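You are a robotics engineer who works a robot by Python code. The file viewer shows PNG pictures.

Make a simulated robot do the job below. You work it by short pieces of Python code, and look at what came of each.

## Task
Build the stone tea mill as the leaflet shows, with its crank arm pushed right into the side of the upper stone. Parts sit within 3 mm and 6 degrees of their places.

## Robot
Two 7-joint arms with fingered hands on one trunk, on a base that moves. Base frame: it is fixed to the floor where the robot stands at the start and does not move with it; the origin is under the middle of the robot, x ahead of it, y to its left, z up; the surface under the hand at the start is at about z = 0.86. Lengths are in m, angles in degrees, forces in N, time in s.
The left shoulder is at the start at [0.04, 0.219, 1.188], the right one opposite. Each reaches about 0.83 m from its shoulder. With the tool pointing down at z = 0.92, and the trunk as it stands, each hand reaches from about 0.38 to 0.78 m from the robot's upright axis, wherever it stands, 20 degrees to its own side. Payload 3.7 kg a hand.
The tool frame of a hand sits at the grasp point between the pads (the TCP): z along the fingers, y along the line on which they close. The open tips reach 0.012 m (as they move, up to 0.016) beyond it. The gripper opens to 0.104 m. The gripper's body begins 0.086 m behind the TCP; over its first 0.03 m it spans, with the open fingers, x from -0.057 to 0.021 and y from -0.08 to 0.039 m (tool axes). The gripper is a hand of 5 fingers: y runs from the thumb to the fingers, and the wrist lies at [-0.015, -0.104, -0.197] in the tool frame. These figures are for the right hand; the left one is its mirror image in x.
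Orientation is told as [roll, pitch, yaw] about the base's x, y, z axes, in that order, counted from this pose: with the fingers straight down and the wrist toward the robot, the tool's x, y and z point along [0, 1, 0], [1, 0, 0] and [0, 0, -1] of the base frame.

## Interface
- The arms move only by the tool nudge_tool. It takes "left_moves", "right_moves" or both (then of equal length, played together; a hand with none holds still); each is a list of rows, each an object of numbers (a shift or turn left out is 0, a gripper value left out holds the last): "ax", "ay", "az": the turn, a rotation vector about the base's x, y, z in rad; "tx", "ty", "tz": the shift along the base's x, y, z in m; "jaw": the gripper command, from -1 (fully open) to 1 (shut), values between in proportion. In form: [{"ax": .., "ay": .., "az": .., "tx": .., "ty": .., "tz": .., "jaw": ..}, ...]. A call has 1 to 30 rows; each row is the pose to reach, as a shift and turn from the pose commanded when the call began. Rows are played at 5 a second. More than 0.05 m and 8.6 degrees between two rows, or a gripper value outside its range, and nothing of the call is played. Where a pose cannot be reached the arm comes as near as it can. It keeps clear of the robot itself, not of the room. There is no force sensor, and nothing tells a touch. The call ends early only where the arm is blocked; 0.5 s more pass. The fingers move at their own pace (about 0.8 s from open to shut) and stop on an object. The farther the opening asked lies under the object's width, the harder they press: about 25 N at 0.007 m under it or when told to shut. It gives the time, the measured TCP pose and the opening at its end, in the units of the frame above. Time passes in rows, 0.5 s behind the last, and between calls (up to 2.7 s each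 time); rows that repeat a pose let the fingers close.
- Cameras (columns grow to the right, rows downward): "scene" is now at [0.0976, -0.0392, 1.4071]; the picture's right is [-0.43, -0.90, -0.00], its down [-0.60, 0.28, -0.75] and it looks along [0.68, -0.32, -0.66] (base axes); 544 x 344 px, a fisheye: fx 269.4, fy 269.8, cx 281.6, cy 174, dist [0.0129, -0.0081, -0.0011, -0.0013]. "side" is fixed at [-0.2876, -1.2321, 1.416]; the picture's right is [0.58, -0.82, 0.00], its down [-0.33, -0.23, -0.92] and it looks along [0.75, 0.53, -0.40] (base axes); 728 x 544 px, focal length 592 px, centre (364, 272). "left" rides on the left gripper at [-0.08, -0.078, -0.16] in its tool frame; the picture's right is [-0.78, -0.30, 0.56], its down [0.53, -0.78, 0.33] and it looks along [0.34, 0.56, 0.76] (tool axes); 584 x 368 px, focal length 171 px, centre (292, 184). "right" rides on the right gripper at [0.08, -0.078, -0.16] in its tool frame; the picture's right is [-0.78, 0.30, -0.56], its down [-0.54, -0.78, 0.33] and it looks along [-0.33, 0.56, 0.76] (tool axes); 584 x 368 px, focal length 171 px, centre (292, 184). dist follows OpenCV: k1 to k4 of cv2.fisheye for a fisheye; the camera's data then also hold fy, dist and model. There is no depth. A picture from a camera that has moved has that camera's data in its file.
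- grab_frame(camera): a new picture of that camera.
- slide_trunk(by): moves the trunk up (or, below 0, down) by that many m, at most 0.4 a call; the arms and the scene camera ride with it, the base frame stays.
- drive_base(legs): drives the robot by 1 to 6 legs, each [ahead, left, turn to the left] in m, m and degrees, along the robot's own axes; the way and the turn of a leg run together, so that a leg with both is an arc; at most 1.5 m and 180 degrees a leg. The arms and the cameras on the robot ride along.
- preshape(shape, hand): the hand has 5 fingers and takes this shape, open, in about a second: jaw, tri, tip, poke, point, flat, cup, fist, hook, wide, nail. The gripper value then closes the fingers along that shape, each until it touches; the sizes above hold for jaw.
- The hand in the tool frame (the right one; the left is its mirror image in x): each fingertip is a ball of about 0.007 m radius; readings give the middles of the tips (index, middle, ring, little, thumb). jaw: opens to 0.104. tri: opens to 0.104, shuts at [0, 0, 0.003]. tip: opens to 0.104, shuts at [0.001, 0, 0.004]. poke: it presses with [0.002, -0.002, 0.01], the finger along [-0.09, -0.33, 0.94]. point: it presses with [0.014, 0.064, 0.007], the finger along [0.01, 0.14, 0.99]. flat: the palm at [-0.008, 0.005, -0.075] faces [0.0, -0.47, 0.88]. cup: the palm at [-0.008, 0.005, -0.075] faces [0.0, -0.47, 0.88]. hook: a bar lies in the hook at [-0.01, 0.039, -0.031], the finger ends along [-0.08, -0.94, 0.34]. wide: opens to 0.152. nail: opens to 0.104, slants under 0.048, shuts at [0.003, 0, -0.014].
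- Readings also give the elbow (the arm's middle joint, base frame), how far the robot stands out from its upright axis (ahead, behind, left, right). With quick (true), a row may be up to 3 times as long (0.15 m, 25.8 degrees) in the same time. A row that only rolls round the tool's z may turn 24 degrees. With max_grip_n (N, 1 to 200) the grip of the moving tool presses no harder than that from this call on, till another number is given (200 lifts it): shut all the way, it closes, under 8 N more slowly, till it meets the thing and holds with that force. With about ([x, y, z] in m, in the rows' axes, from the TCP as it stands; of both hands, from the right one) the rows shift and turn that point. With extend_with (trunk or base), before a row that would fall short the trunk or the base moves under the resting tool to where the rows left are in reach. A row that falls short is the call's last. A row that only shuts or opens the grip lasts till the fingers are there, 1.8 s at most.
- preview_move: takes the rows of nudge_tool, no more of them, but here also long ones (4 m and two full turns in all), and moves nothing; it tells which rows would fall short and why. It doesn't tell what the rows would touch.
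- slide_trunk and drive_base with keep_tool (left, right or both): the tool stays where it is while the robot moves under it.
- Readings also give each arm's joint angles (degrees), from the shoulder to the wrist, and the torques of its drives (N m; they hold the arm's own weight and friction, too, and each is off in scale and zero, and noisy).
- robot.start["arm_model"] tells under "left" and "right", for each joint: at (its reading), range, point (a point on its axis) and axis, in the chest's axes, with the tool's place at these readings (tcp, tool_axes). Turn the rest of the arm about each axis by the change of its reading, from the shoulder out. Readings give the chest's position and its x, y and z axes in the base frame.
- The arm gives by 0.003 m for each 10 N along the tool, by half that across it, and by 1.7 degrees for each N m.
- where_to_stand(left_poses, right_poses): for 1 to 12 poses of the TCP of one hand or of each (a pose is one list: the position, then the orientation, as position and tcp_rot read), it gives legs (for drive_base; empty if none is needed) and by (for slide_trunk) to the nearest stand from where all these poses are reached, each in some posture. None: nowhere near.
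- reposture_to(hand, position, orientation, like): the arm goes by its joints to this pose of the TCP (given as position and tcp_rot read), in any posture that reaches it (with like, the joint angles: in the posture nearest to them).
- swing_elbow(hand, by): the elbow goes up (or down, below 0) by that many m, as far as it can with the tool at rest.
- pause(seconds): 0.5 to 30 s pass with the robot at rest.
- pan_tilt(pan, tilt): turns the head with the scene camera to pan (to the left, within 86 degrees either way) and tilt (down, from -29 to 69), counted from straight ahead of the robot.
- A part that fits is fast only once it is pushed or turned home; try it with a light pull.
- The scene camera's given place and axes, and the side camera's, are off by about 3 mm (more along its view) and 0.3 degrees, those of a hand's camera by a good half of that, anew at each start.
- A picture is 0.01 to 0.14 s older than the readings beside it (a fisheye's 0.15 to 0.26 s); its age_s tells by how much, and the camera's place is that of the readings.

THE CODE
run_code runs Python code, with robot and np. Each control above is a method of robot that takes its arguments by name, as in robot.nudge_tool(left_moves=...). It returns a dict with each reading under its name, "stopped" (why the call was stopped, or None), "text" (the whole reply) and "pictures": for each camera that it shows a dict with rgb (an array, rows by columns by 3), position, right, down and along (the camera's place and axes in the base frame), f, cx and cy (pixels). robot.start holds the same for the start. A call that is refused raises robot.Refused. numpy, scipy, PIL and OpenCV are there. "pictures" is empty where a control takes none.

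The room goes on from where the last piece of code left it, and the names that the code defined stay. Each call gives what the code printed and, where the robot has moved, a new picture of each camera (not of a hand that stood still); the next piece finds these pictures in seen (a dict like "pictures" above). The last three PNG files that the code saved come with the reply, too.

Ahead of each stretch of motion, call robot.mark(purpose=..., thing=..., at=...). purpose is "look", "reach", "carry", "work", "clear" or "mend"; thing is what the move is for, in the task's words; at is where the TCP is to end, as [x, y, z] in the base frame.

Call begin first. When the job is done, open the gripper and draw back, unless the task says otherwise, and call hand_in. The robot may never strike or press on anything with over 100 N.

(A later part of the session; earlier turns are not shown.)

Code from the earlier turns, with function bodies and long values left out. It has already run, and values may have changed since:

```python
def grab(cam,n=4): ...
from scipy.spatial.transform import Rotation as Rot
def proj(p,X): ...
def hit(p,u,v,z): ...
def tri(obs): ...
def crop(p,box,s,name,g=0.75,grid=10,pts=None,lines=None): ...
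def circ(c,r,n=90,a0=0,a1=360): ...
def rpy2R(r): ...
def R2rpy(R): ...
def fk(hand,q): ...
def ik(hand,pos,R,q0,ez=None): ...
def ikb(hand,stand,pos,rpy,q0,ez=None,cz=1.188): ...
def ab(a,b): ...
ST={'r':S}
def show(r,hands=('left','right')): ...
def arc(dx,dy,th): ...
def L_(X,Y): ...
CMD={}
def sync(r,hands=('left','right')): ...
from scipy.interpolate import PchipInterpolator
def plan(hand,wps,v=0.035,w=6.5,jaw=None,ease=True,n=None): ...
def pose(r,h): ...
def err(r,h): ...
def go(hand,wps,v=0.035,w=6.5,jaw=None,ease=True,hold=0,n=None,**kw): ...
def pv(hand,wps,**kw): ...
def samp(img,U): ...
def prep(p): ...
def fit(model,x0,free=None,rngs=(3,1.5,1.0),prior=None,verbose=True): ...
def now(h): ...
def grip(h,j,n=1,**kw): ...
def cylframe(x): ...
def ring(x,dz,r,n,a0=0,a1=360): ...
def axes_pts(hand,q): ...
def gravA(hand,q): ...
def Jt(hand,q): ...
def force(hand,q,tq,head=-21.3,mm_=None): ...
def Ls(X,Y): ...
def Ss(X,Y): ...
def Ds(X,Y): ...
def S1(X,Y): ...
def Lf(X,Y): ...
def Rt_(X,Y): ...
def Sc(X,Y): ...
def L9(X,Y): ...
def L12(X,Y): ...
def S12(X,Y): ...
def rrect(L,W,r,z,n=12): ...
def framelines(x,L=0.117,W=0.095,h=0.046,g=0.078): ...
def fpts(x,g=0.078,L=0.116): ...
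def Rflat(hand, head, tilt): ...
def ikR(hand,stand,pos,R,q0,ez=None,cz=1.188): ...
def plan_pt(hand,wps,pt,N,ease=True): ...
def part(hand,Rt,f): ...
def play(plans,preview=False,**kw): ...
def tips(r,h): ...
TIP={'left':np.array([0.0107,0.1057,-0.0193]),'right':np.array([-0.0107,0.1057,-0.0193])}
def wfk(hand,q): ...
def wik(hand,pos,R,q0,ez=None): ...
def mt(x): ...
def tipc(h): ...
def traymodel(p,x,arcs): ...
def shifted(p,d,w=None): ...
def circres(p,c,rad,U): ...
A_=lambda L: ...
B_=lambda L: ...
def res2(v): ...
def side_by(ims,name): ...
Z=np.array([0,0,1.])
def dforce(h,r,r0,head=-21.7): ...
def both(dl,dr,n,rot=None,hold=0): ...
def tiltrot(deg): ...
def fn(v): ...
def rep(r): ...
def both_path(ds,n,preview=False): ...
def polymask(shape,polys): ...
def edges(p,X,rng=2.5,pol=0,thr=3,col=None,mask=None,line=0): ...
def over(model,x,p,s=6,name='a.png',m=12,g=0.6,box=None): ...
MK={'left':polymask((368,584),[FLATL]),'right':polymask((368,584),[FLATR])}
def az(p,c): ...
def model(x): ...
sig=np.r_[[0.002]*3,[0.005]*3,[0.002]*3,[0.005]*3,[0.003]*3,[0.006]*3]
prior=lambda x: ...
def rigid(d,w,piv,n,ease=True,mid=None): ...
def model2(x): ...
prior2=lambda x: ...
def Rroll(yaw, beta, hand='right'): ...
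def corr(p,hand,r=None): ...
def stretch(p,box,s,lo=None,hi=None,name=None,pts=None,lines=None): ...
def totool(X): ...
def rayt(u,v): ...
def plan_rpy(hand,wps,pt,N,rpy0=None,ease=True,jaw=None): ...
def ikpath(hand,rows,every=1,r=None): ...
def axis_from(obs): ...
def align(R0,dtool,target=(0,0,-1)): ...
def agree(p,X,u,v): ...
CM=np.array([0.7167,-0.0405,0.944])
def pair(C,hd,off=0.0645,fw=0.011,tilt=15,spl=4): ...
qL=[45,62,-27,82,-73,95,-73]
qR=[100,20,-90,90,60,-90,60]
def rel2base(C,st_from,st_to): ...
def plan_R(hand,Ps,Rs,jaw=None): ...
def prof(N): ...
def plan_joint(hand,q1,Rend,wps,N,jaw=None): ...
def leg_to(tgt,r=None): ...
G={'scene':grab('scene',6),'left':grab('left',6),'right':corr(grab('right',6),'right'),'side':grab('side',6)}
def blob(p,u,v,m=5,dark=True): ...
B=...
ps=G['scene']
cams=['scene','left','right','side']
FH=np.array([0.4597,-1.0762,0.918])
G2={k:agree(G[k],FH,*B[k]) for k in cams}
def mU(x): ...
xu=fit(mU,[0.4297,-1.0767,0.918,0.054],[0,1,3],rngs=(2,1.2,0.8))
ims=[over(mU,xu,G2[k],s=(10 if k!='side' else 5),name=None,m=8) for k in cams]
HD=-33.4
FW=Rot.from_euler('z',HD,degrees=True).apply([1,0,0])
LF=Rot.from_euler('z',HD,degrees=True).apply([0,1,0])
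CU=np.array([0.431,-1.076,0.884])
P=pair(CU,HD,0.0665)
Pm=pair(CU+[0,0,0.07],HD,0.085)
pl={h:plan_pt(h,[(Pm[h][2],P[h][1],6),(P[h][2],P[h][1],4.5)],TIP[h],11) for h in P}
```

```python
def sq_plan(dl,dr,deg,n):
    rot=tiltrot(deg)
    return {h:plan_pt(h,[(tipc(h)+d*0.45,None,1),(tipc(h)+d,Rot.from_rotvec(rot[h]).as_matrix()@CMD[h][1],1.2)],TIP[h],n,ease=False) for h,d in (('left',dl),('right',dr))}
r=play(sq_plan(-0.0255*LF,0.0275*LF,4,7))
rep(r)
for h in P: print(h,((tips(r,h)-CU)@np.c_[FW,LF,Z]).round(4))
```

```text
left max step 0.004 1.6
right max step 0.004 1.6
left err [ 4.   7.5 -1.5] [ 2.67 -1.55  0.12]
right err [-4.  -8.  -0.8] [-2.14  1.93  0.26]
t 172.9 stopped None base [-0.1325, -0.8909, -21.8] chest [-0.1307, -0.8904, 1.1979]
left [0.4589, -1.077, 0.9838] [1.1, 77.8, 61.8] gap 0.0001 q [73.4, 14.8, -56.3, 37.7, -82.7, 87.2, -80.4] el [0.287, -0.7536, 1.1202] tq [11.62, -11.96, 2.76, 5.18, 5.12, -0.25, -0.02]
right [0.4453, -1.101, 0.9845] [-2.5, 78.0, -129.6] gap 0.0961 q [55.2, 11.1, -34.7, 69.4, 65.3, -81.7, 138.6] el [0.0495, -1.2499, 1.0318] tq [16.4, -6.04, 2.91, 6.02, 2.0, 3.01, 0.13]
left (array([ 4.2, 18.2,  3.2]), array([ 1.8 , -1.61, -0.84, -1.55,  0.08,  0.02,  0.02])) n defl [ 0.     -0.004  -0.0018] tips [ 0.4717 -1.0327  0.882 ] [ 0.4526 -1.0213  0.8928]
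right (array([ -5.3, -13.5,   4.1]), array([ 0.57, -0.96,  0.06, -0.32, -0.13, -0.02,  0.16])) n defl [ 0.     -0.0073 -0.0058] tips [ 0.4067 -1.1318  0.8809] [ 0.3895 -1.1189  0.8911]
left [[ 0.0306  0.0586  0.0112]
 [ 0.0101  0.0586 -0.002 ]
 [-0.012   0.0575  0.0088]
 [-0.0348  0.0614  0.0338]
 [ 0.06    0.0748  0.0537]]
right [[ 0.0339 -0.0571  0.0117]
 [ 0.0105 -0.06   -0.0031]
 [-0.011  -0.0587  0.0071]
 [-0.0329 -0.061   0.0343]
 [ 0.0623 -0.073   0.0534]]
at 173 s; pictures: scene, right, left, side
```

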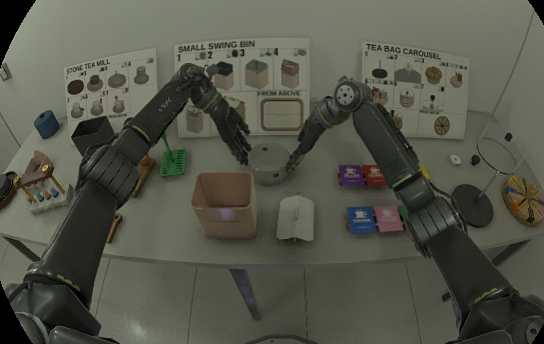

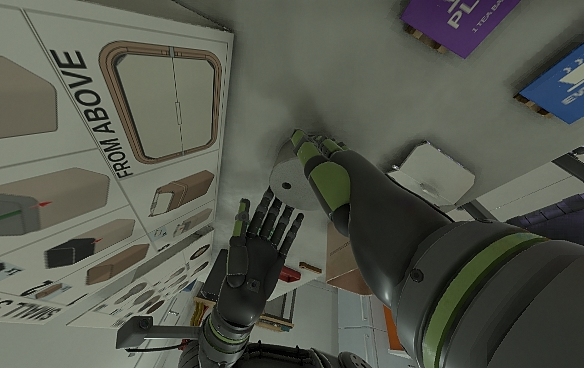

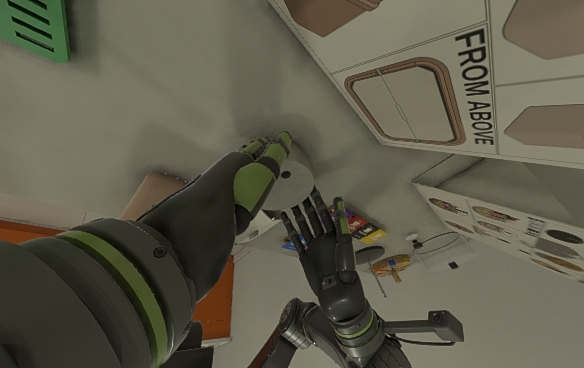

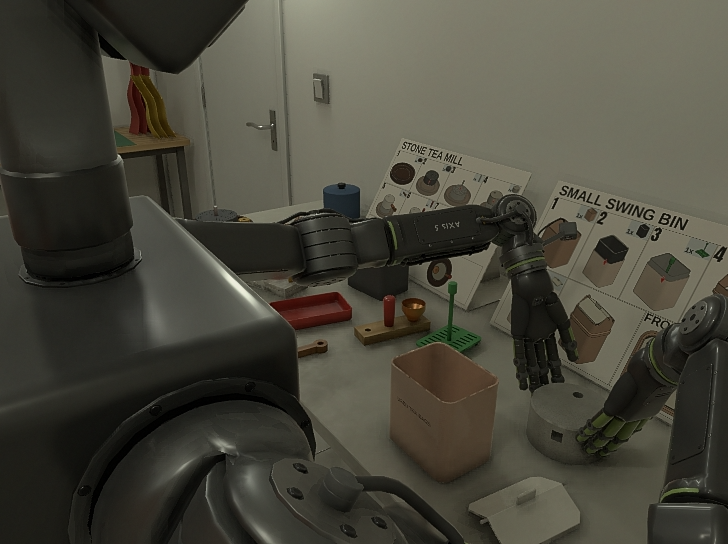

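```python
r=both(-0.016*LF,0.016*LF,5,tiltrot(4.3))
rep(r)
for h in P: print(h,((tips(r,h)-CU)@np.c_[FW,LF,Z]).round(4))
psd=grab('side',3); crop(psd,(490,320,700,490),5,'a.png',g=0.6)
```

```text
left max step 0.003 1.3
right max step 0.003 1.3
left err [ 6.8 10.5 -1.2] [ 4.76 -2.91  0.03]
right err [ -9.7 -15.9  -4. ] [-4.54  3.84  0.15]
t 174.4 stopped None base [-0.1326, -0.891, -21.8] chest [-0.1345, -0.8921, 1.1983]
left [0.4572, -1.0809, 0.9864] [2.1, 79.6, 62.7] gap 0.0001 q [73.5, 13.9, -55.4, 35.2, -81.6, 87.5, -82.1] el [0.2882, -0.7618, 1.1222] tq [9.71, -19.14, 2.61, 7.34, 7.31, -0.2, 0.06]
right [0.4442, -1.1019, 0.9836] [-4.7, 79.2, -131.9] gap 0.0961 q [54.8, 11.0, -34.0, 68.8, 65.8, -81.2, 138.0] el [0.0533, -1.2531, 1.0317] tq [16.56, -13.75, 2.26, 7.86, 4.09, 5.77, 0.09]
left (array([ 6.4, 29. ,  6.1]), array([ 2.2 , -1.67, -1.26, -1.66,  0.12, -0.  ,  0.09])) n defl [-0.0008 -0.0109 -0.0088] tips [ 0.4715 -1.0335  0.8812] [ 0.4522 -1.0216  0.892 ]
right (array([-10.9, -28.3,   6.7]), array([ 0.4 , -0.5 ,  0.13, -0.42, -0.07,  0.02,  0.25])) n defl [ 0.     -0.0065 -0.0046] tips [ 0.4066 -1.1303  0.881 ] [ 0.388  -1.1157  0.8904]
left [[ 0.0323  0.0525  0.0123]
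 [ 0.0104  0.0577 -0.0028]
 [-0.0122  0.0571  0.008 ]
 [-0.0341  0.0551  0.035 ]
 [ 0.0608  0.069   0.0545]]
right [[ 0.033  -0.0565  0.0098]
 [ 0.0096 -0.0588 -0.003 ]
 [-0.014  -0.0568  0.0064]
 [-0.0337 -0.0607  0.0326]
 [ 0.0615 -0.0734  0.0511]]
at 174 s; pictures: scene, left, side, a.png
```

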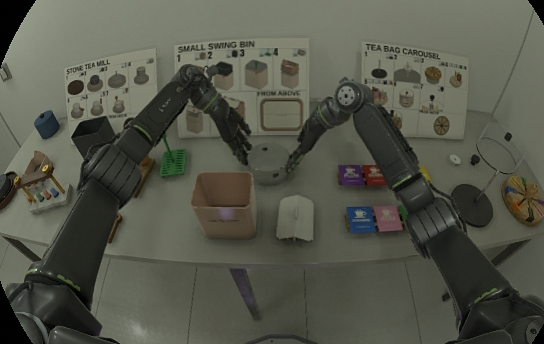

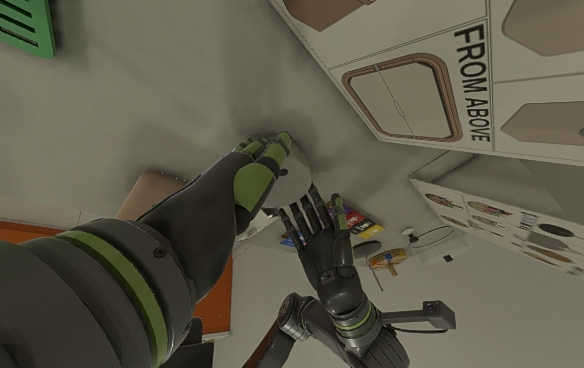

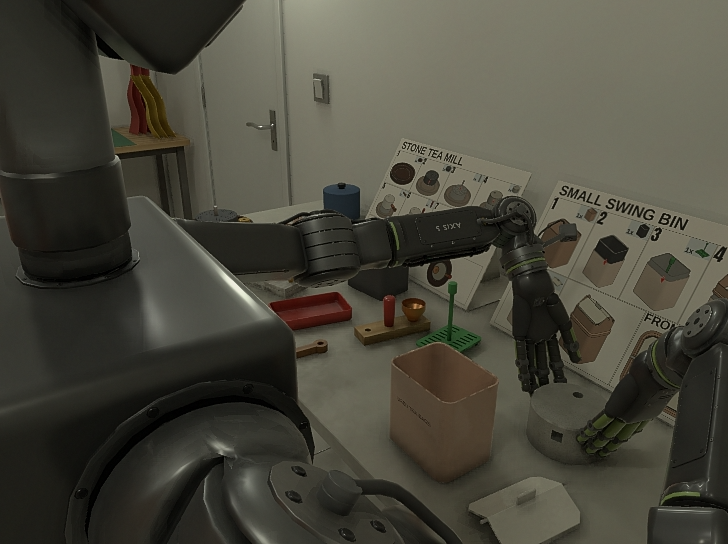

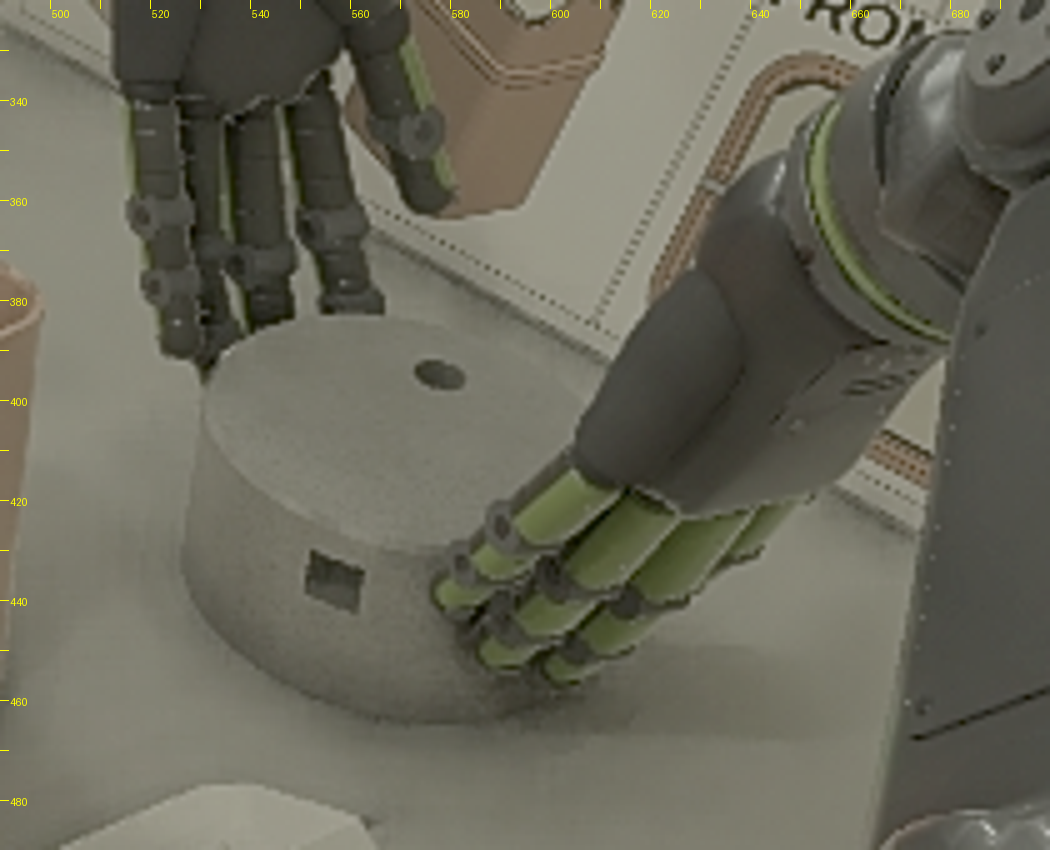

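```python
robot.mark(purpose="carry",thing="upper stone",at=list(CMD['right'][0]+[0,0,0.18]))
r_sq=r
r=both_path([([0,0,0.025],1)],6)
rep(r)
for h in P: print(h,((tips(r,h)-CU)@np.c_[FW,LF,Z]).round(4)[:3])
psd=grab('side',3); crop(psd,(490,300,700,490),5,'a.png',g=0.6)
b=blob(psd,578,382,8); print(b)
```

```text
left max step 0.006 0.0
right max step 0.006 0.0
left err [10.4 16.6 -9. ] [ 5.53 -2.68 -0.35]
right err [ -6.8 -17.5 -11.6] [-5.34  3.01  0.2 ]
t 176.1 stopped None base [-0.1325, -0.8909, -21.8] chest [-0.1283, -0.8915, 1.1987]
left [0.4608, -1.0748, 1.0036] [5.1, 79.0, 65.3] gap 0.0959 q [74.6, 15.7, -55.3, 38.8, -81.5, 89.1, -78.8] el [0.2934, -0.7445, 1.1273] tq [14.65, -25.54, 6.6, 10.19, 11.44, -1.2, 0.0]
right [0.4471, -1.1035, 1.001] [1.4, 79.1, -125.8] gap 0.0961 q [56.3, 12.1, -34.6, 71.3, 66.6, -82.0, 139.7] el [0.0502, -1.2602, 1.0391] tq [21.38, -17.17, 4.69, 11.76, 6.4, 6.4, 0.39]
left (array([ 8.3, 39.5, -3.8]), array([ 1.96, -1.24, -1.05, -2.79,  0.34, -0.01,  0.05])) n defl [-0.0016 -0.0067 -0.0036] tips [ 0.4718 -1.0289  0.9002] [ 0.4521 -1.018   0.9107]
right (array([ -5.4, -31.1,  -5.8]), array([ 0.14, -0.26,  0.16, -0.29, -0.05,  0.02,  0.23])) n defl [ 0.     -0.0016 -0.0011] tips [ 0.4149 -1.1305  0.8998] [ 0.3956 -1.1175  0.9094]
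left [[ 0.0305  0.0612  0.0301]
 [ 0.0082  0.0618  0.0162]
 [-0.0143  0.06    0.0267]]
right [[ 0.0381 -0.0566  0.0275]
 [ 0.0166 -0.0544  0.0158]
 [-0.0067 -0.0541  0.0254]]
(np.float64(577.8480658223486), np.float64(382.43779615749116))
at 176 s; pictures: scene, right, left, side, a.png
```

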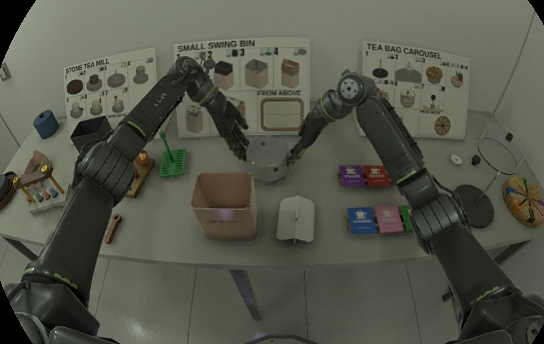

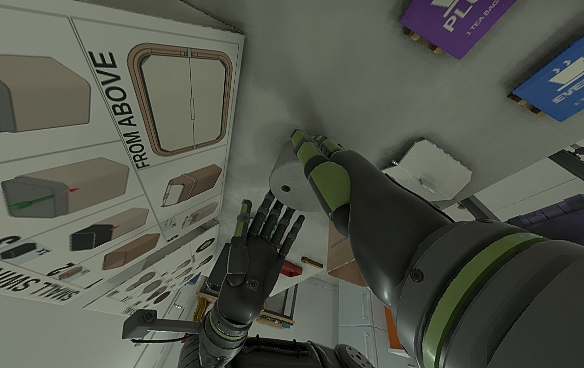

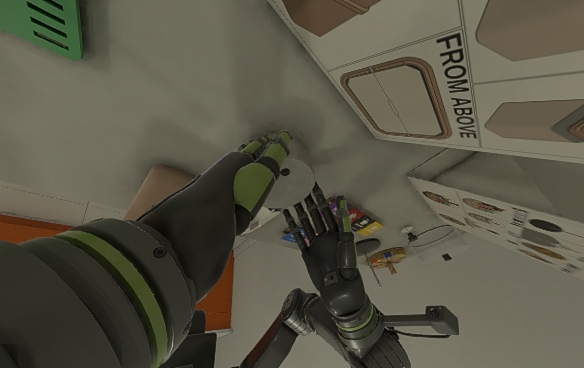

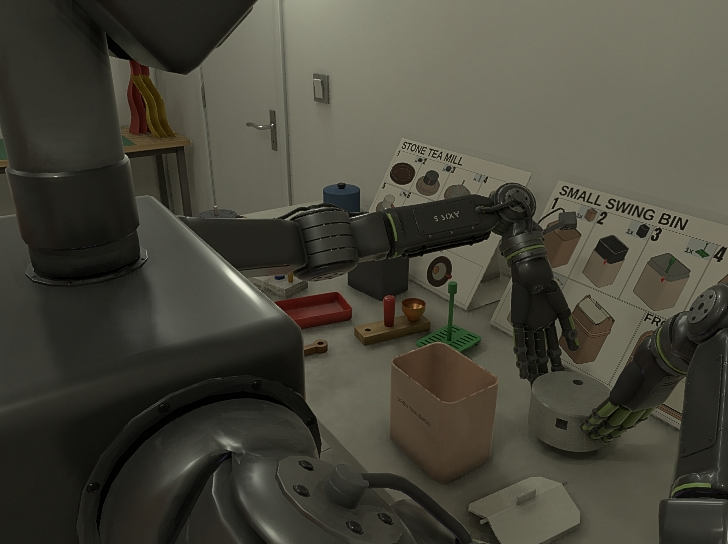

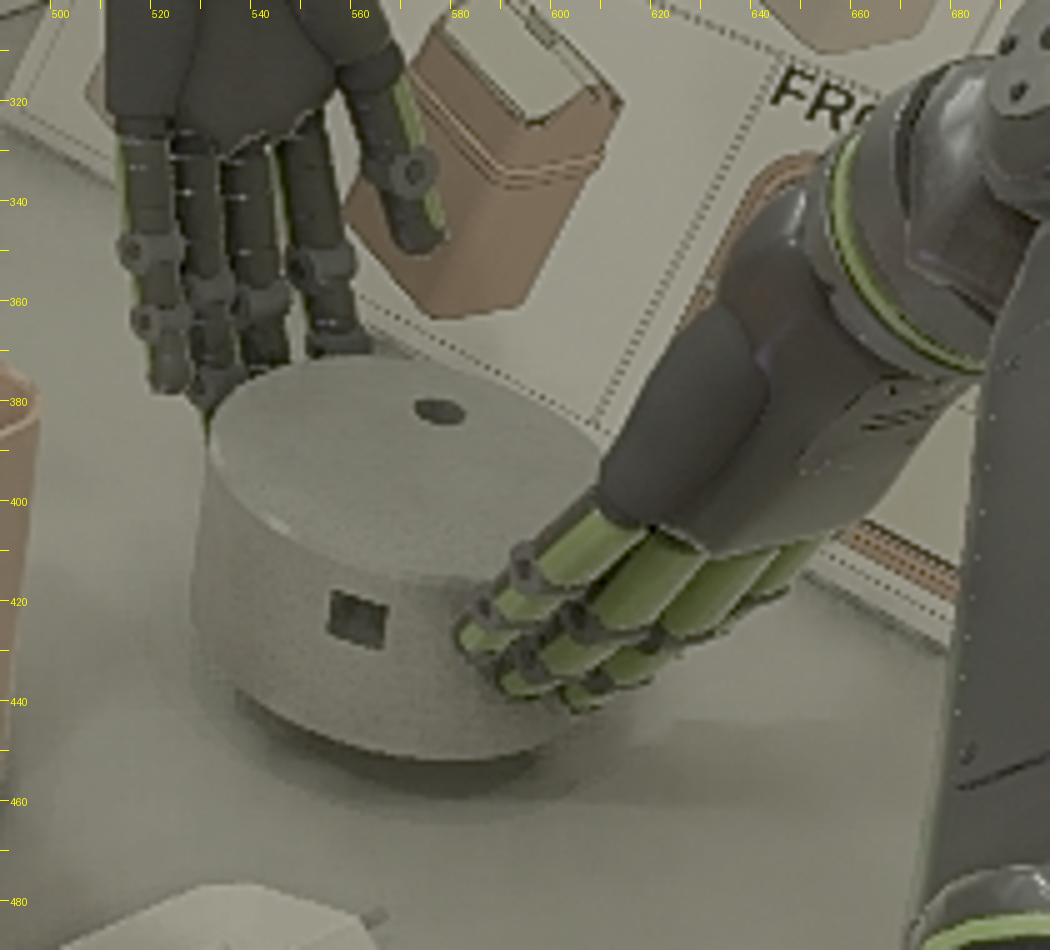

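```python
qd=[95,40,-90,100,55,-90,60]
for b in (-0.22,-0.27,-0.32):
    st=list(np.array(ab(-0.32,b))[:2])+[-21.5]; print('stand b',b,np.round(st,3))
    for z in (0.94,1.06):
        Pp=pair(np.r_[CM[:2],z],-7,0.04,tilt=22)
        print(' place',z,[ (o[0],o[1]) for o in [ikR(h,st,Pp[h][0],Pp[h][1],q0,None,1.195) for h,q0 in (('left',qL),('right',qR))]])
    print(' crank pick',ikb('right',st,[0.39,-0.628,0.872],[0,0,66],[70,50,-90,100,50,-80,-110],None,1.195))
    print(' crank ins',ikb('right',st,[0.63,-0.09,0.95],[0,0,-61],qd,None,1.195))
    for yw in (-40,-70,-100):
        print(' handle',yw,ikb('right',st,[0.534,-0.708,0.925],[0,0,yw],qd,None,1.195)[:2],' funnel',ikb('right',st,[0.581,-0.732,0.91],[0,0,yw],qd,None,1.195)[:2])
    for yw in (-40,-10,20):
        print(' put',yw,ikb('right',st,[0.633,-0.087,1.0],[0,0,yw],qd,None,1.195)[:2],ikb('right',st,[0.743,-0.026,1.0],[0,0,yw],qd,None,1.195)[:2])
    Pp=pair(np.r_[CM[:2],0.95],-61,0.055); print(' steady',ikR('left',st,Pp['left'][0],Pp['left'][1],qL,None,1.195))
```

```text
stand b -0.22 [  0.223   0.043 -21.5  ]
 place 0.94 [(array([ 45.,  45., -32., 104., -92.,  77., -31.]), np.float64(0.0)), (array([ 73.,  18., -67.,  73., 106., -71., 127.]), np.float64(0.0))]
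 place 1.06 [(array([ 63.,  43., -33., 102., -85.,  87., -21.]), np.float64(0.0)), (array([ 86.,  16., -64.,  71., 112., -79., 134.]), np.float64(0.0))]
 crank pick (array([  58.,   61.,  -55.,   30.,  108., -101., -122.]), np.float64(0.0), array([ 0.218, -0.478,  1.12 ]))
 crank ins (array([  86.,    3.,  -95.,  100.,   59., -112.,  133.]), np.float64(0.0), array([ 0.476, -0.284,  1.172]))
 handle -40 (array([ 75.,  67., -82.,  58.,  81., -46.,  13.]), np.float64(0.0))  funnel (array([ 73.,  50., -70.,  30.,  81., -47.,  -4.]), np.float64(0.0))
 handle -70 (array([ 80.,  63., -90.,  62.,  59., -58.,  59.]), np.float64(0.0))  funnel (array([ 78.,  49., -85.,  37.,  62., -53.,  47.]), np.float64(0.0))
 handle -100 (array([ 81.,  54., -90.,  53.,  53., -76.,  85.]), np.float64(0.0))  funnel (array([ 79.,  30., -70.,   8.,  41., -63.,  66.]), np.float64(0.0016))
 put -40 (array([  86.,    8.,  -86.,  108.,   53., -110.,  110.]), np.float64(0.0)) (array([ 88., -10., -87.,  73.,  51., -98.,  98.]), np.float64(0.0))
 put -10 (array([ 87.,  19., -86., 116.,  51., -90.,  84.]), np.float64(0.0)) (array([ 88.,   0., -87.,  84.,  52., -81.,  74.]), np.float64(0.0))
 put 20 (array([ 86.,  27., -85., 115.,  60., -69.,  51.]), np.float64(0.0)) (array([ 86.,   7., -84.,  84.,  63., -65.,  40.]), np.float64(0.0))
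 steady (array([ 74.,  22., -50.,  53., -82., 112., -91.]), np.float64(0.0), array([0.65 , 0.226, 1.125]))
stand b -0.27 [  0.205  -0.003 -21.5  ]
 place 0.94 [(array([ 44.,  51., -30., 102., -85.,  77., -38.]), np.float64(0.0)), (array([ 73.,  10., -66.,  68., 102., -71., 129.]), np.float64(0.0))]
 place 1.06 [(array([ 62.,  49., -30.,  99., -80.,  88., -28.]), np.float64(0.0)), (array([ 86.,   8., -63.,  65., 108., -78., 136.]), np.float64(0.0))]
 crank pick (array([  57.,   70.,  -66.,   54.,  121.,  -89., -110.]), np.float64(0.0), array([ 0.156, -0.531,  1.135]))
 crank ins (array([  85.,   -6.,  -95.,   90.,   59., -112.,  132.]), np.float64(0.0), array([ 0.472, -0.283,  1.17 ]))
 handle -40 (array([ 79.,  68., -88.,  70.,  73., -46.,  28.]), np.float64(0.0))  funnel (array([ 74.,  56., -80.,  50.,  76., -46.,  16.]), np.float64(0.0))
 handle -70 (array([ 81.,  64., -91.,  72.,  54., -63.,  69.]), np.float64(0.0))  funnel (array([ 79.,  52., -88.,  52.,  57., -58.,  60.]), np.float64(0.0))
 handle -100 (array([ 81.,  54., -90.,  63.,  51., -82.,  93.]), np.float64(0.0))  funnel (array([ 80.,  39., -89.,  35.,  53., -73.,  83.]), np.float64(0.0))
 put -40 (array([  86.,   -1.,  -86.,  100.,   52., -110.,  111.]), np.float64(0.0)) (array([ 90., -20., -90.,  59.,  54., -94.,  96.]), np.float64(0.0001))
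 put -10 (array([ 87.,   9., -87., 108.,  51., -91.,  86.]), np.float64(0.0)) (array([ 88.,  -9., -87.,  73.,  52., -80.,  73.]), np.float64(0.0))
 put 20 (array([ 86.,  18., -86., 109.,  58., -71.,  54.]), np.float64(0.0)) (array([ 86.,  -2., -84.,  75.,  62., -65.,  40.]), np.float64(0.0))
 steady (array([ 77.,  28., -57.,  51., -76., 112., -97.]), np.float64(0.0), array([0.635, 0.21 , 1.14 ]))
stand b -0.32 [  0.187  -0.05  -21.5  ]
 place 0.94 [(array([ 42.,  56., -28.,  97., -79.,  78., -46.]), np.float64(0.0)), (array([ 73.,   1., -65.,  61.,  98., -70., 130.]), np.float64(0.0))]
 place 1.06 [(array([ 61.,  54., -28.,  95., -75.,  90., -35.]), np.float64(0.0)), (array([ 86.,  -1., -61.,  58., 104., -78., 136.]), np.float64(0.0))]
 crank pick (array([  59.,   74.,  -73.,   68.,  125.,  -80., -102.]), np.float64(0.0), array([ 0.122, -0.579,  1.147]))
 crank ins (array([  84.,  -15.,  -93.,   78.,   57., -112.,  129.]), np.float64(0.0), array([ 0.46 , -0.279,  1.164]))
 handle -40 (array([ 80.,  68., -91.,  79.,  65., -49.,  40.]), np.float64(0.0))  funnel (array([ 77.,  57., -86.,  61.,  69., -47.,  31.]), np.float64(0.0))
 handle -70 (array([ 81.,  62., -91.,  80.,  51., -68.,  77.]), np.float64(0.0))  funnel (array([ 79.,  51., -89.,  61.,  53., -63.,  70.]), np.float64(0.0))
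 handle -100 (array([ 81.,  52., -90.,  70.,  51., -87., 100.]), np.float64(0.0))  funnel (array([ 80.,  40., -89.,  47.,  51., -80.,  92.]), np.float64(0.0))
 put -40 (array([  86.,  -10.,  -86.,   89.,   52., -109.,  110.]), np.float64(0.0)) (array([ 90., -20., -90.,  61.,  53., -88.,  99.]), np.float64(0.0183))
 put -10 (array([ 87.,   0., -87., 100.,  51., -91.,  86.]), np.float64(0.0)) (array([ 88., -19., -87.,  59.,  53., -78.,  70.]), np.float64(0.0))
 put 20 (array([ 86.,   9., -86., 102.,  57., -71.,  55.]), np.float64(0.0)) (array([ 86., -12., -84.,  63.,  62., -64.,  38.]), np.float64(0.0))
 steady (array([  81.,   33.,  -66.,   47.,  -70.,  112., -104.]), np.float64(0.0), array([0.617, 0.188, 1.16 ]))
at 176 s; pictures: none, as the robot has not moved
```

```python
def rigid_path(wps,n,piv=None):
    """wps: (shift, turn about z in deg, weight); both hands as one body about piv"""
    piv=(tipc('left')+tipc('right'))/2-0.011*FW if piv is None else piv
    s=np.r_[0,np.cumsum([w for d,a,w in wps])]; f=PchipInterpolator(s/s[-1],np.array([[0,0,0,0]]+[list(d)+[a] for d,a,w in wps],float))
    X=f(np.clip(prof(n),0,1)); out={}
    for h in ('left','right'):
        p0,Rc=CMD[h]; Ps=[];Rs=[]
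        for x in X:
            Rw=Rot.from_euler('z',x[3],degrees=True).as_matrix(); Ps.append(piv+Rw@(p0-piv)+x[:3]); Rs.append(Rw@Rc)
        out[h]=plan_R(h,Ps,Rs)
    return out
EA3=np.array([0.934,-0.356,0]); EB3=np.array([0.356,0.934,0])
pl=rigid_path([([0,0,0.065],1,5),(Z*0.13-0.018*EA3-0.01*EB3,9,5.5),(Z*0.16-0.095*EA3+0.02*EB3,28,7)],24)
for h in pl: ikpath(h,pl[h][0],6)
if play(pl,preview=True):
    r=play(pl)
    HD=-5.4; FW=Rot.from_euler('z',HD,degrees=True).apply([1,0,0]); LF=Rot.from_euler('z',HD,degrees=True).apply([0,1,0])
    rep(r); Cm=(tips(r,'left')[1:3].mean(0)+tips(r,'right')[1:3].mean(0))/2; print(Cm)
    for h in P: print(h,((tips(r,h)-Cm)@np.c_[FW,LF,Z]).round(4)[:3])
```

```text
left N 24 max step 0.013 2.5
right N 24 max step 0.013 2.5
0 [ 0.45  -1.091  1.017] [ 7. 85. 67.] [ 73.  14. -53.  37. -79.  88. -80.] 0.0 el [ 0.289 -0.755  1.122] cam [ 0.596 -0.998  1.108]
6 [ 0.451 -1.091  1.077] [ 7. 85. 68.] [ 78.  15. -52.  41. -78.  91. -73.] 0.0 el [ 0.295 -0.749  1.145] cam [ 0.595 -0.995  1.167]
12 [ 0.436 -1.092  1.136] [ 7. 85. 75.] [ 79.  21. -50.  57. -78.  88. -55.] 0.0 el [ 0.3   -0.719  1.152] cam [ 0.569 -0.98   1.226]
18 [ 0.406 -1.068  1.165] [ 7. 85. 85.] [ 76.  31. -50.  82. -81.  80. -33.] 0.0 el [ 0.297 -0.661  1.144] cam [ 0.516 -0.934  1.255]
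23 [ 0.374 -1.028  1.173] [ 7. 85. 95.] [ 74.  42. -49. 102. -84.  75. -14.] 0.0 el [ 0.283 -0.603  1.141] cam [ 0.459 -0.877  1.263]
0 [ 0.454 -1.086  1.017] [  -7.   85. -134.] [ 55.  10. -32.  70.  69. -78. 138.] 0.0 el [ 0.055 -1.248  1.035] cam [ 0.425 -1.257  1.108]
6 [ 0.454 -1.086  1.077] [  -7.   85. -133.] [ 61.  10. -31.  70.  71. -84. 142.] 0.0 el [ 0.071 -1.252  1.065] cam [ 0.429 -1.257  1.167]
12 [ 0.439 -1.086  1.136] [  -7.   85. -127.] [ 68.   9. -30.  67.  76. -92. 139.] 0.0 el [ 0.085 -1.256  1.101] cam [ 0.433 -1.259  1.226]
18 [ 0.408 -1.062  1.165] [  -7.   85. -116.] [ 72.   8. -29.  66.  82. -99. 135.] 0.0 el [ 0.093 -1.253  1.117] cam [ 0.434 -1.233  1.255]
23 [ 0.375 -1.022  1.173] [  -7.   85. -106.] [  72.    6.  -29.   69.   86. -103.  133.] 0.0 el [ 0.099 -1.24   1.116] cam [ 0.43  -1.186  1.263]
every row is in reach
left fingertips at the last pose, as now bent (base frame): [[0.385, -0.997, 1.08], [0.362, -0.995, 1.066], [0.339, -0.994, 1.076], [0.319, -0.986, 1.101], [0.414, -0.979, 1.12]]
right fingertips at the last pose, as now bent (base frame): [[0.38, -1.055, 1.079], [0.358, -1.049, 1.068], [0.336, -1.048, 1.077], [0.312, -1.054, 1.1], [0.405, -1.079, 1.119]]
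left err [ 1.6 15.9 -6.7] [ 6.76 -0.38 -0.67]
right err [  0.1 -19.2  -9.5] [-6.53  0.79  0.08]
t 181.4 stopped None base [-0.1325, -0.8909, -21.8] chest [-0.1294, -0.891, 1.1985]
left [0.3758, -1.0123, 1.1659] [2.0, 78.4, 89.9] gap 0.0003 q [75.6, 41.7, -48.2, 101.4, -84.4, 83.0, -13.6] el [0.2838, -0.6058, 1.1509] tq [12.06, -17.8, 7.49, 2.1, 3.48, -7.22, -0.01]
right [0.3749, -1.041, 1.1631] [-1.5, 78.6, -100.8] gap 0.0961 q [79.4, 13.7, -45.5, 68.7, 96.6, -97.9, 132.8] el [0.0852, -1.2782, 1.1559] tq [19.6, -18.15, 7.85, 8.74, 7.83, 6.64, 0.44]
left (array([-4.9, 29.7, -3.2]), array([ 0.39, -6.44,  1.14, -1.89, -0.11,  0.35, -0.14])) n defl [-0.0016 -0.0044 -0.0018] tips [ 0.3653 -0.9675  1.0641] [ 0.3436 -0.9667  1.0741]
right (array([  9.6, -34.4,  -7.5]), array([ 0.79, -1.16, -0.05, -0.86, -0.11,  0.02,  0.36])) n defl [ 0.     -0.0046 -0.0025] tips [ 0.356  -1.0831  1.0612] [ 0.3338 -1.079   1.0709]
[ 0.3497 -1.0241  1.0676]
left [[ 0.0323  0.0589  0.0094]
 [ 0.0102  0.0578 -0.0034]
 [-0.0115  0.0565  0.0065]]
right [[ 0.0352 -0.0577  0.0063]
 [ 0.0119 -0.0582 -0.0064]
 [-0.0106 -0.0561  0.0033]]
at 181 s; pictures: scene, right, left, side
```

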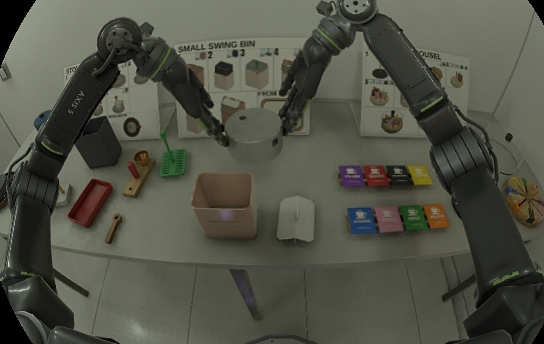

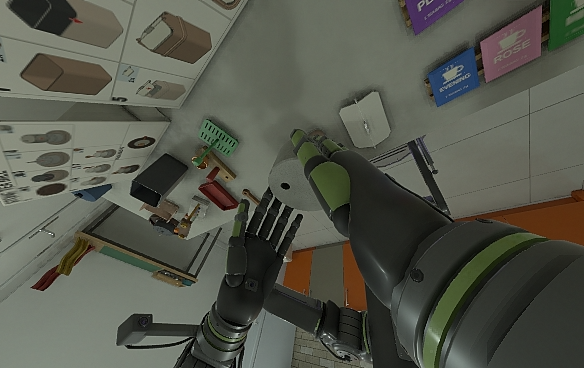

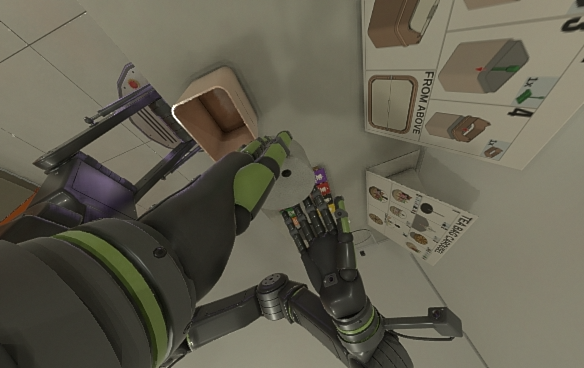

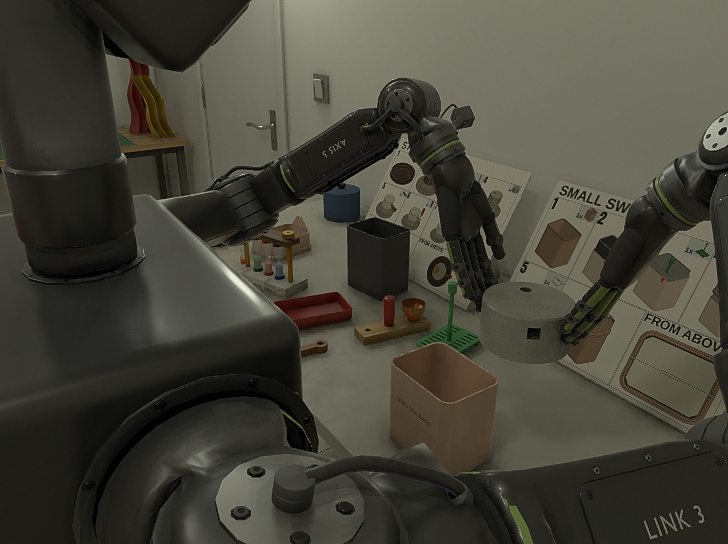

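```python
bl=blob(grab('left',2),286.5,173,5); br=blob(grab('right',2),286.5,186,5); print(bl,br)
stm=list(np.array(ab(-0.32,-0.25))[:2])+[-21.6]
lg=leg_to(stm); print(lg)
robot.mark(purpose="carry",thing="upper stone",at=[0.735,-0.06,1.06])
r0=ST['r']
r=robot.drive_base(legs=[lg]); ST['r']=r; show(r)
def ride(r0,r1,hands=('left','right')):
    s0,s1=r0['robot x, y, heading'],r1['robot x, y, heading']; Rw=Rot.from_euler('z',s1[2]-s0[2],degrees=True).as_matrix()
    for h in hands: CMD[h]=(rel2base(CMD[h][0],s0,s1),Rw@CMD[h][1])
ride(r0,r)
for h in P: print(h,err(r,h))
print(blob(grab('left',2),286.5,173,5),blob(grab('right',2),286.5,186,5)); rep(r)
```

```text
(np.float64(286.3364880476317), np.float64(173.3910512752155)) (np.float64(285.4023101719198), np.float64(186.17442693409743))
[-0.01660331105618849, 0.9694860581060315, 0.1999999999999993]
t 187.5 stopped None base [0.2178, 0.0093, -22.7] chest [0.218, 0.0089, 1.1989]
left [0.7208, -0.1198, 1.1651] [2.6, 78.4, 89.3] gap 0.0003 q [75.6, 41.8, -48.2, 101.4, -84.2, 83.2, -13.8] el [0.6341, 0.2887, 1.155] tq [12.26, -17.29, 7.57, 2.85, 3.35, -7.52, 0.05]
right [0.7201, -0.1496, 1.1629] [-1.3, 78.5, -101.2] gap 0.0961 q [79.5, 13.6, -45.5, 68.7, 96.7, -98.0, 132.7] el [0.4278, -0.3819, 1.1548] tq [18.93, -18.56, 7.66, 8.86, 7.8, 6.7, 0.47]
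left (array([-1.5, 16.2, -7.5]), array([ 6.75, -0.38, -0.97]))
right (array([ -2.9, -20.1,  -9.7]), array([-6.63,  0.86,  0.38]))
(np.float64(286.69820967464284), np.float64(172.91160268548805)) (np.float64(284.7888014384096), np.float64(186.20570275129765))
left (array([-5.5, 30.3, -3.6]), array([ 0.37, -5.71,  1.01, -1.1 , -0.22,  0.31, -0.05])) n defl [-0.0016 -0.0044 -0.0012] tips [ 0.711  -0.0748  1.0633] [ 0.6894 -0.074   1.0741]
right (array([  9.7, -35.2,  -6.4]), array([ 0.63, -1.24,  0.06, -0.71, -0.15,  0.02,  0.4 ])) n defl [ 0.     -0.003  -0.0006] tips [ 0.7015 -0.1904  1.0616] [ 0.6797 -0.1859  1.0723]
at 188 s; pictures: scene, right, left, side
```

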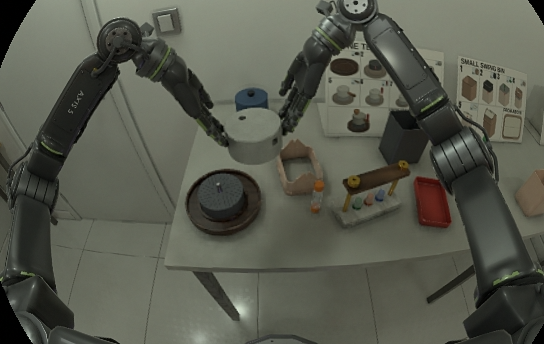

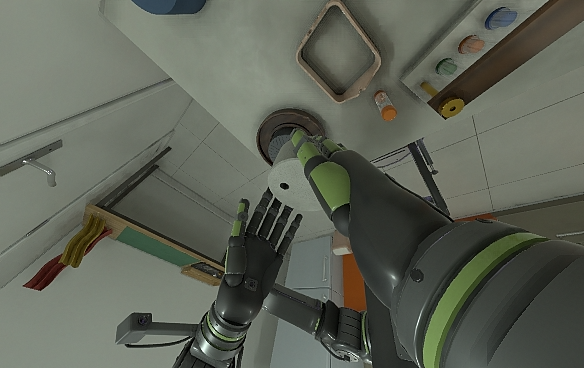

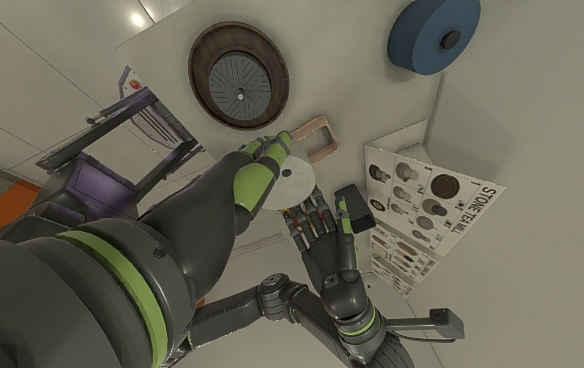

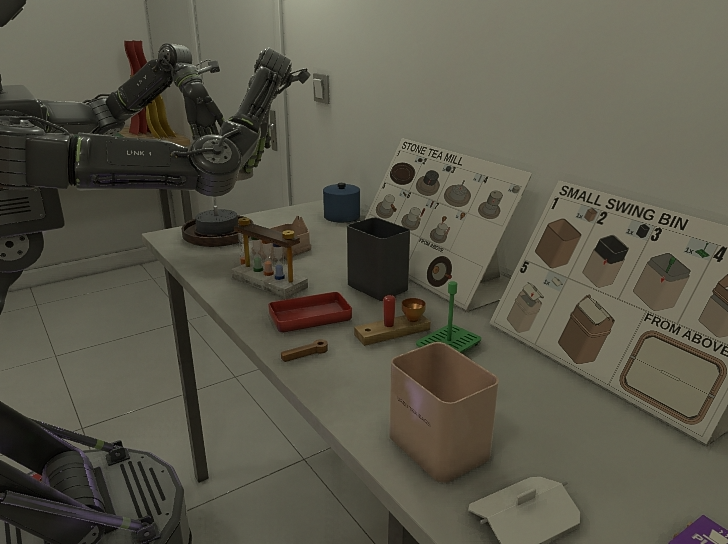

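```python
HD=-6.3; FW=Rot.from_euler('z',HD,degrees=True).apply([1,0,0]); LF=Rot.from_euler('z',HD,degrees=True).apply([0,1,0])
print(sig)
G={'scene':grab('scene',8),'left':grab('left',8),'right':corr(grab('right',8),'right'),'side':grab('side',4)}
Cm=(tips(r,'left')[1:3].mean(0)+tips(r,'right')[1:3].mean(0))/2; print(Cm)
top=Cm+[0,0,0.032]
L=[circ(top,0.054,60),circ(top-[0,0,0.056],0.054,60),circ([0.7172,-0.0402,0.916],0.054,60)]
crop(G['scene'],(180,95,300,240),7,'a.png',g=0.8,lines=L)
crop(G['left'],(180,10,330,220),5,'b.png',g=0.7,lines=L)
crop(G['right'],(245,100,335,220),8,'c.png',g=0.7,lines=L)
```

```text
[0.002 0.002 0.002 0.005 0.005 0.005 0.002 0.002 0.002 0.005 0.005 0.005 0.003 0.003 0.003 0.006 0.006 0.006]
[ 0.6954 -0.1313  1.0678]
at 188 s; pictures: a.png, b.png, c.png
```

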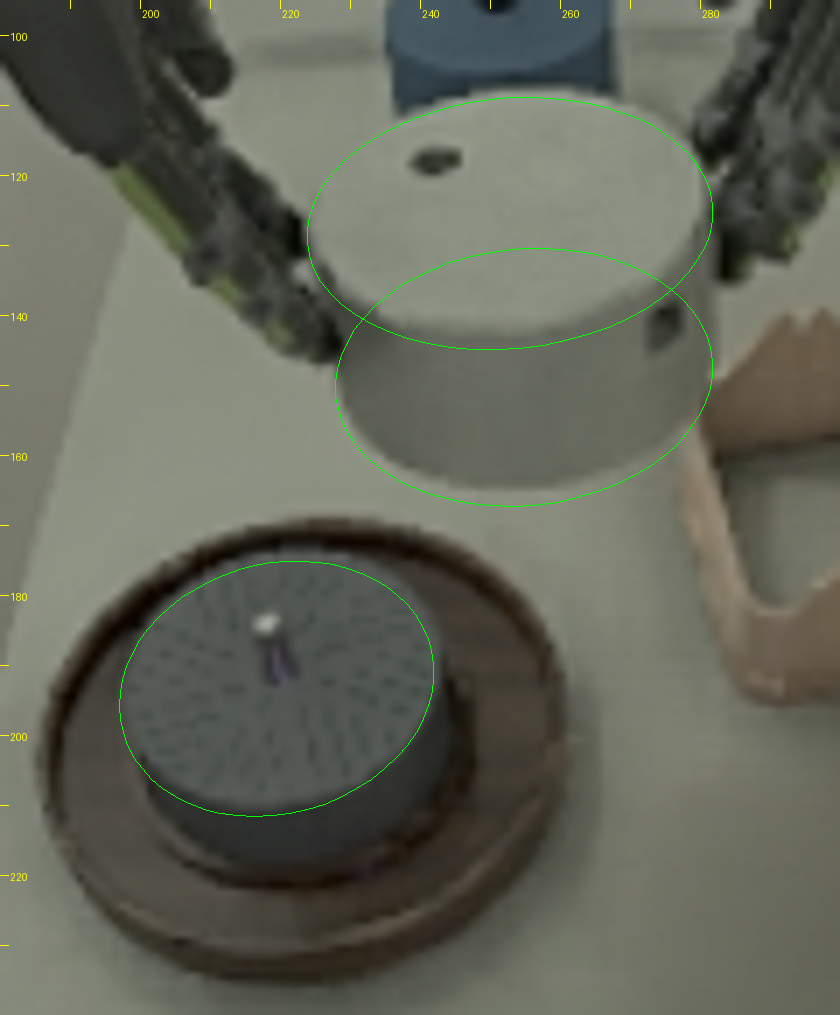

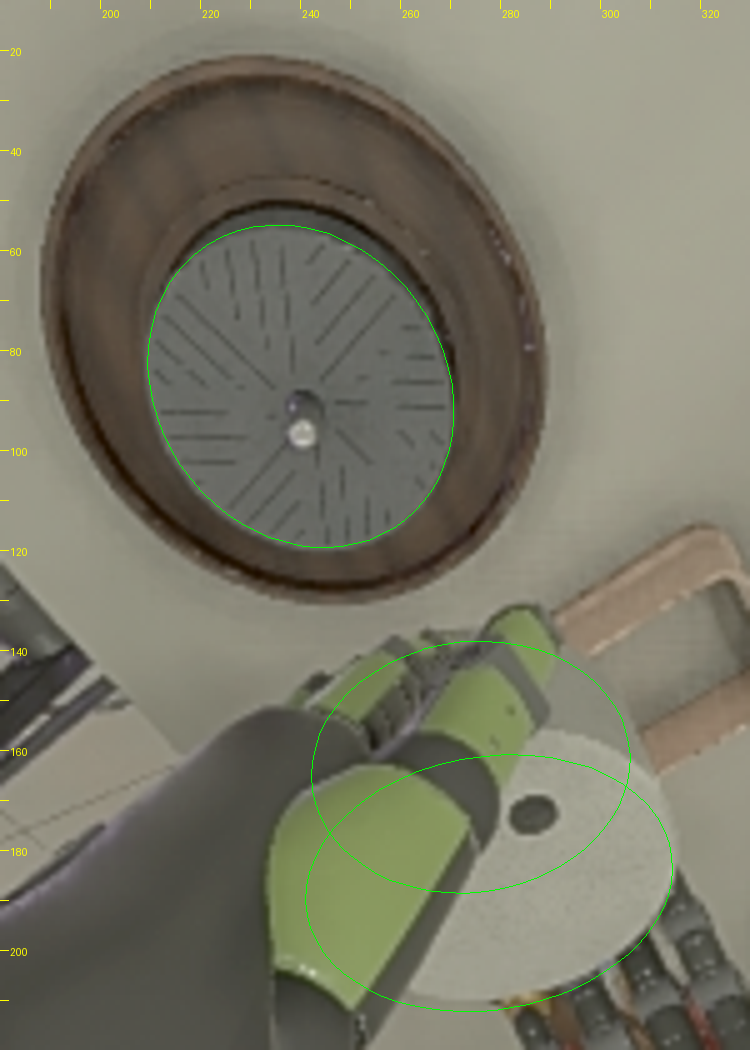

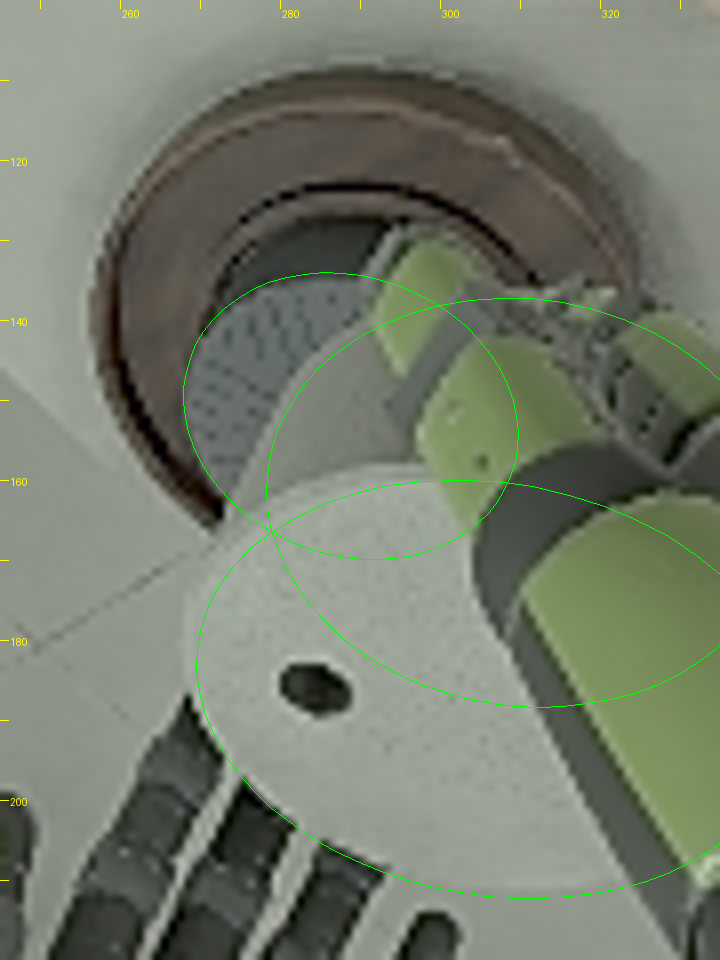

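```python
import cv2
cams=['scene','left','right']
sigc=np.r_[[0.003]*3+[0.006]*3,[0.002]*3+[0.005]*3,[0.002]*3+[0.005]*3]
def hullmask(p,x,h,grow=1.5):
    U=np.concatenate([proj(p,ring(x,0,0.054,60)),proj(p,ring(x,-h,0.054,60))])
    m=np.zeros(p['rgb'].shape[:2],np.uint8); cv2.fillConvexPoly(m,cv2.convexHull(np.round(U-0.5).astype(np.int32)),1)
    return cv2.dilate(m,np.ones((int(2*grow)+1,)*2,np.uint8))
def camk(x,k): return shifted(G[cams[k]],x[12+6*k:15+6*k],x[15+6*k:18+6*k])
OCC={}; EXM={}
def setocc(x):
    for k,c in enumerate(cams):
        base=(MK[c]>0).astype(np.uint8) if MK.get(c) is not None else np.zeros(G[c]['rgb'].shape[:2],np.uint8)
        if c in EXM: base=base|EXM[c]
        p=camk(x,k); a=az(p,x[:2]); d=np.linalg.norm(p['position'][:2]-x[:2])
        OCC[c]=(base,base|hullmask(p,x,x[8]),a,np.degrees(np.arccos(0.054/d)),az(p,x[5:7]))
def mS(x):
    out=[]; c_,Rm=cylframe(x)
    for k,c in enumerate(cams):
        p=camk(x,k); m0,m1,a,t,al=OCC[c]; o=dict(mask=m0,thr=2.5); o1=dict(mask=m1,thr=2.5)
        out.append((p,ring(x,-0.0008,x[9]-0.0006,110),o))
        out.append((p,ring(x,-x[8]+0.0005,x[9]-0.0003,50,a-t+4,a+t-4),o))
        for s in (-1,1):
            an=np.radians(a+s*t); zz=np.linspace(-x[8]+0.005,-0.005,16)
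            out.append((p,np.c_[np.full(16,x[9]*np.cos(an)),np.full(16,x[9]*np.sin(an)),zz]@Rm.T+c_,o))
        out.append((p,circ([x[5],x[6],x[7]-0.0005],0.0537,110),o1))
        out.append((p,circ([x[10],x[11],x[7]-0.0325],0.0925,70,al+85,al+275),o1))
        out.append((p,circ([x[10],x[11],x[7]-0.0535],0.0925,50,al-50,al+50),o1))
    return out
def priorS(x):
    out=[x[12:30]/sigc*0.25,[(x[9]-0.054)/0.0005*0.25,(x[8]-0.055)/0.002*0.25]]
    c_,Rm=cylframe(x); fh=c_+Rm@np.array([x[30],x[31],0])
    for k,c in enumerate(cams):
        if c in BF: out.append(3*(proj(camk(x,k),fh)-BF[c]))
    return np.concatenate(out)
BF={'scene':blob(G['scene'],242.3,118),'left':blob(G['left'],286.7,173,6),'right':blob(G['right'],284.7,186.2,6)}
x0=np.r_[0.697,-0.131,1.1,0,0,0.7175,-0.0405,0.916,0.055,0.054,0.718,-0.041,np.zeros(18),0.025,0.015]
X,e=tri([(G[c],*BF[c]) for c in cams]); print(X,e)
setocc(x0); xs=fit(mS,x0,None,rngs=(4,3,1.5,1),prior=priorS); setocc(xs); xs=fit(mS,xs,None,rngs=(1.5,1),prior=priorS)
def repS(x): print('upper top',x[:3],'tilt deg',np.degrees(x[3:5]),'lower',x[5:8],'tray',x[10:12],'h,r',x[8:10],'feed',np.hypot(*x[30:32]),np.degrees(np.arctan2(x[31],x[30])),'\nbottom centre - lower top',(cylframe(x)[0]+cylframe(x)[1]@[0,0,-x[8]]-x[5:8]))
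repS(xs)
over(mS,xs,G['scene'],7,'a.png'); over(mS,xs,G['left'],5,'b.png'); over(mS,xs,G['right'],8,'c.png')
```

```text
[ 0.7245 -0.1176  1.0985] [-0.92  1.17  0.54  0.97 -0.39 -0.3 ]
fit [ 0.7051 -0.1346  1.0995 -0.0156  0.0226  0.7225 -0.0466  0.9216  0.0568  0.0528  0.725  -0.0473  0.0168  0.0011 -0.0009  0.0043  0.0132 -0.0167
 -0.004  -0.0083  0.0009  0.0062 -0.0246  0.0103  0.0005  0.0022 -0.0005 -0.0133 -0.0176  0.0005  0.0229  0.0126] n 895 mad px 0.21 sd [0.0022 0.0029 0.0014 0.0033 0.003  0.0025 0.003  0.0015 0.0002 0.0001 0.0026 0.0031 0.0025 0.0029 0.0019 0.0025 0.0025 0.0076 0.0025 0.0031 0.0015
 0.0029 0.0033 0.006  0.002  0.003  0.0015 0.0028 0.0037 0.0046 0.0002 0.0002]
fit [ 0.705  -0.1348  1.0994 -0.0166  0.0229  0.7226 -0.0469  0.9216  0.0568  0.0529  0.7251 -0.0477  0.0168  0.0014 -0.0012  0.004   0.0127 -0.0179
 -0.0036 -0.0086  0.0008  0.0057 -0.0239  0.0084  0.0004  0.0019 -0.0003 -0.014  -0.0177 -0.      0.023   0.0125] n 888 mad px 0.20 sd [0.0022 0.0028 0.0014 0.0034 0.0031 0.0025 0.0029 0.0014 0.0002 0.0001 0.0026 0.003  0.0024 0.003  0.0019 0.0025 0.0025 0.0076 0.0024 0.0029 0.0015
 0.0029 0.0034 0.0061 0.002  0.0029 0.0015 0.0028 0.0037 0.0045 0.0002 0.0002]
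upper top [ 0.705  -0.1348  1.0994] tilt deg [-0.95    1.3136] lower [ 0.7226 -0.0469  0.9216] tray [ 0.7251 -0.0477] h,r [0.0568 0.0529] feed 0.02618090478340876 28.57682506667327 
bottom centre - lower top [-0.0189 -0.0889  0.1211]
at 188 s; pictures: a.png, b.png, c.png
```

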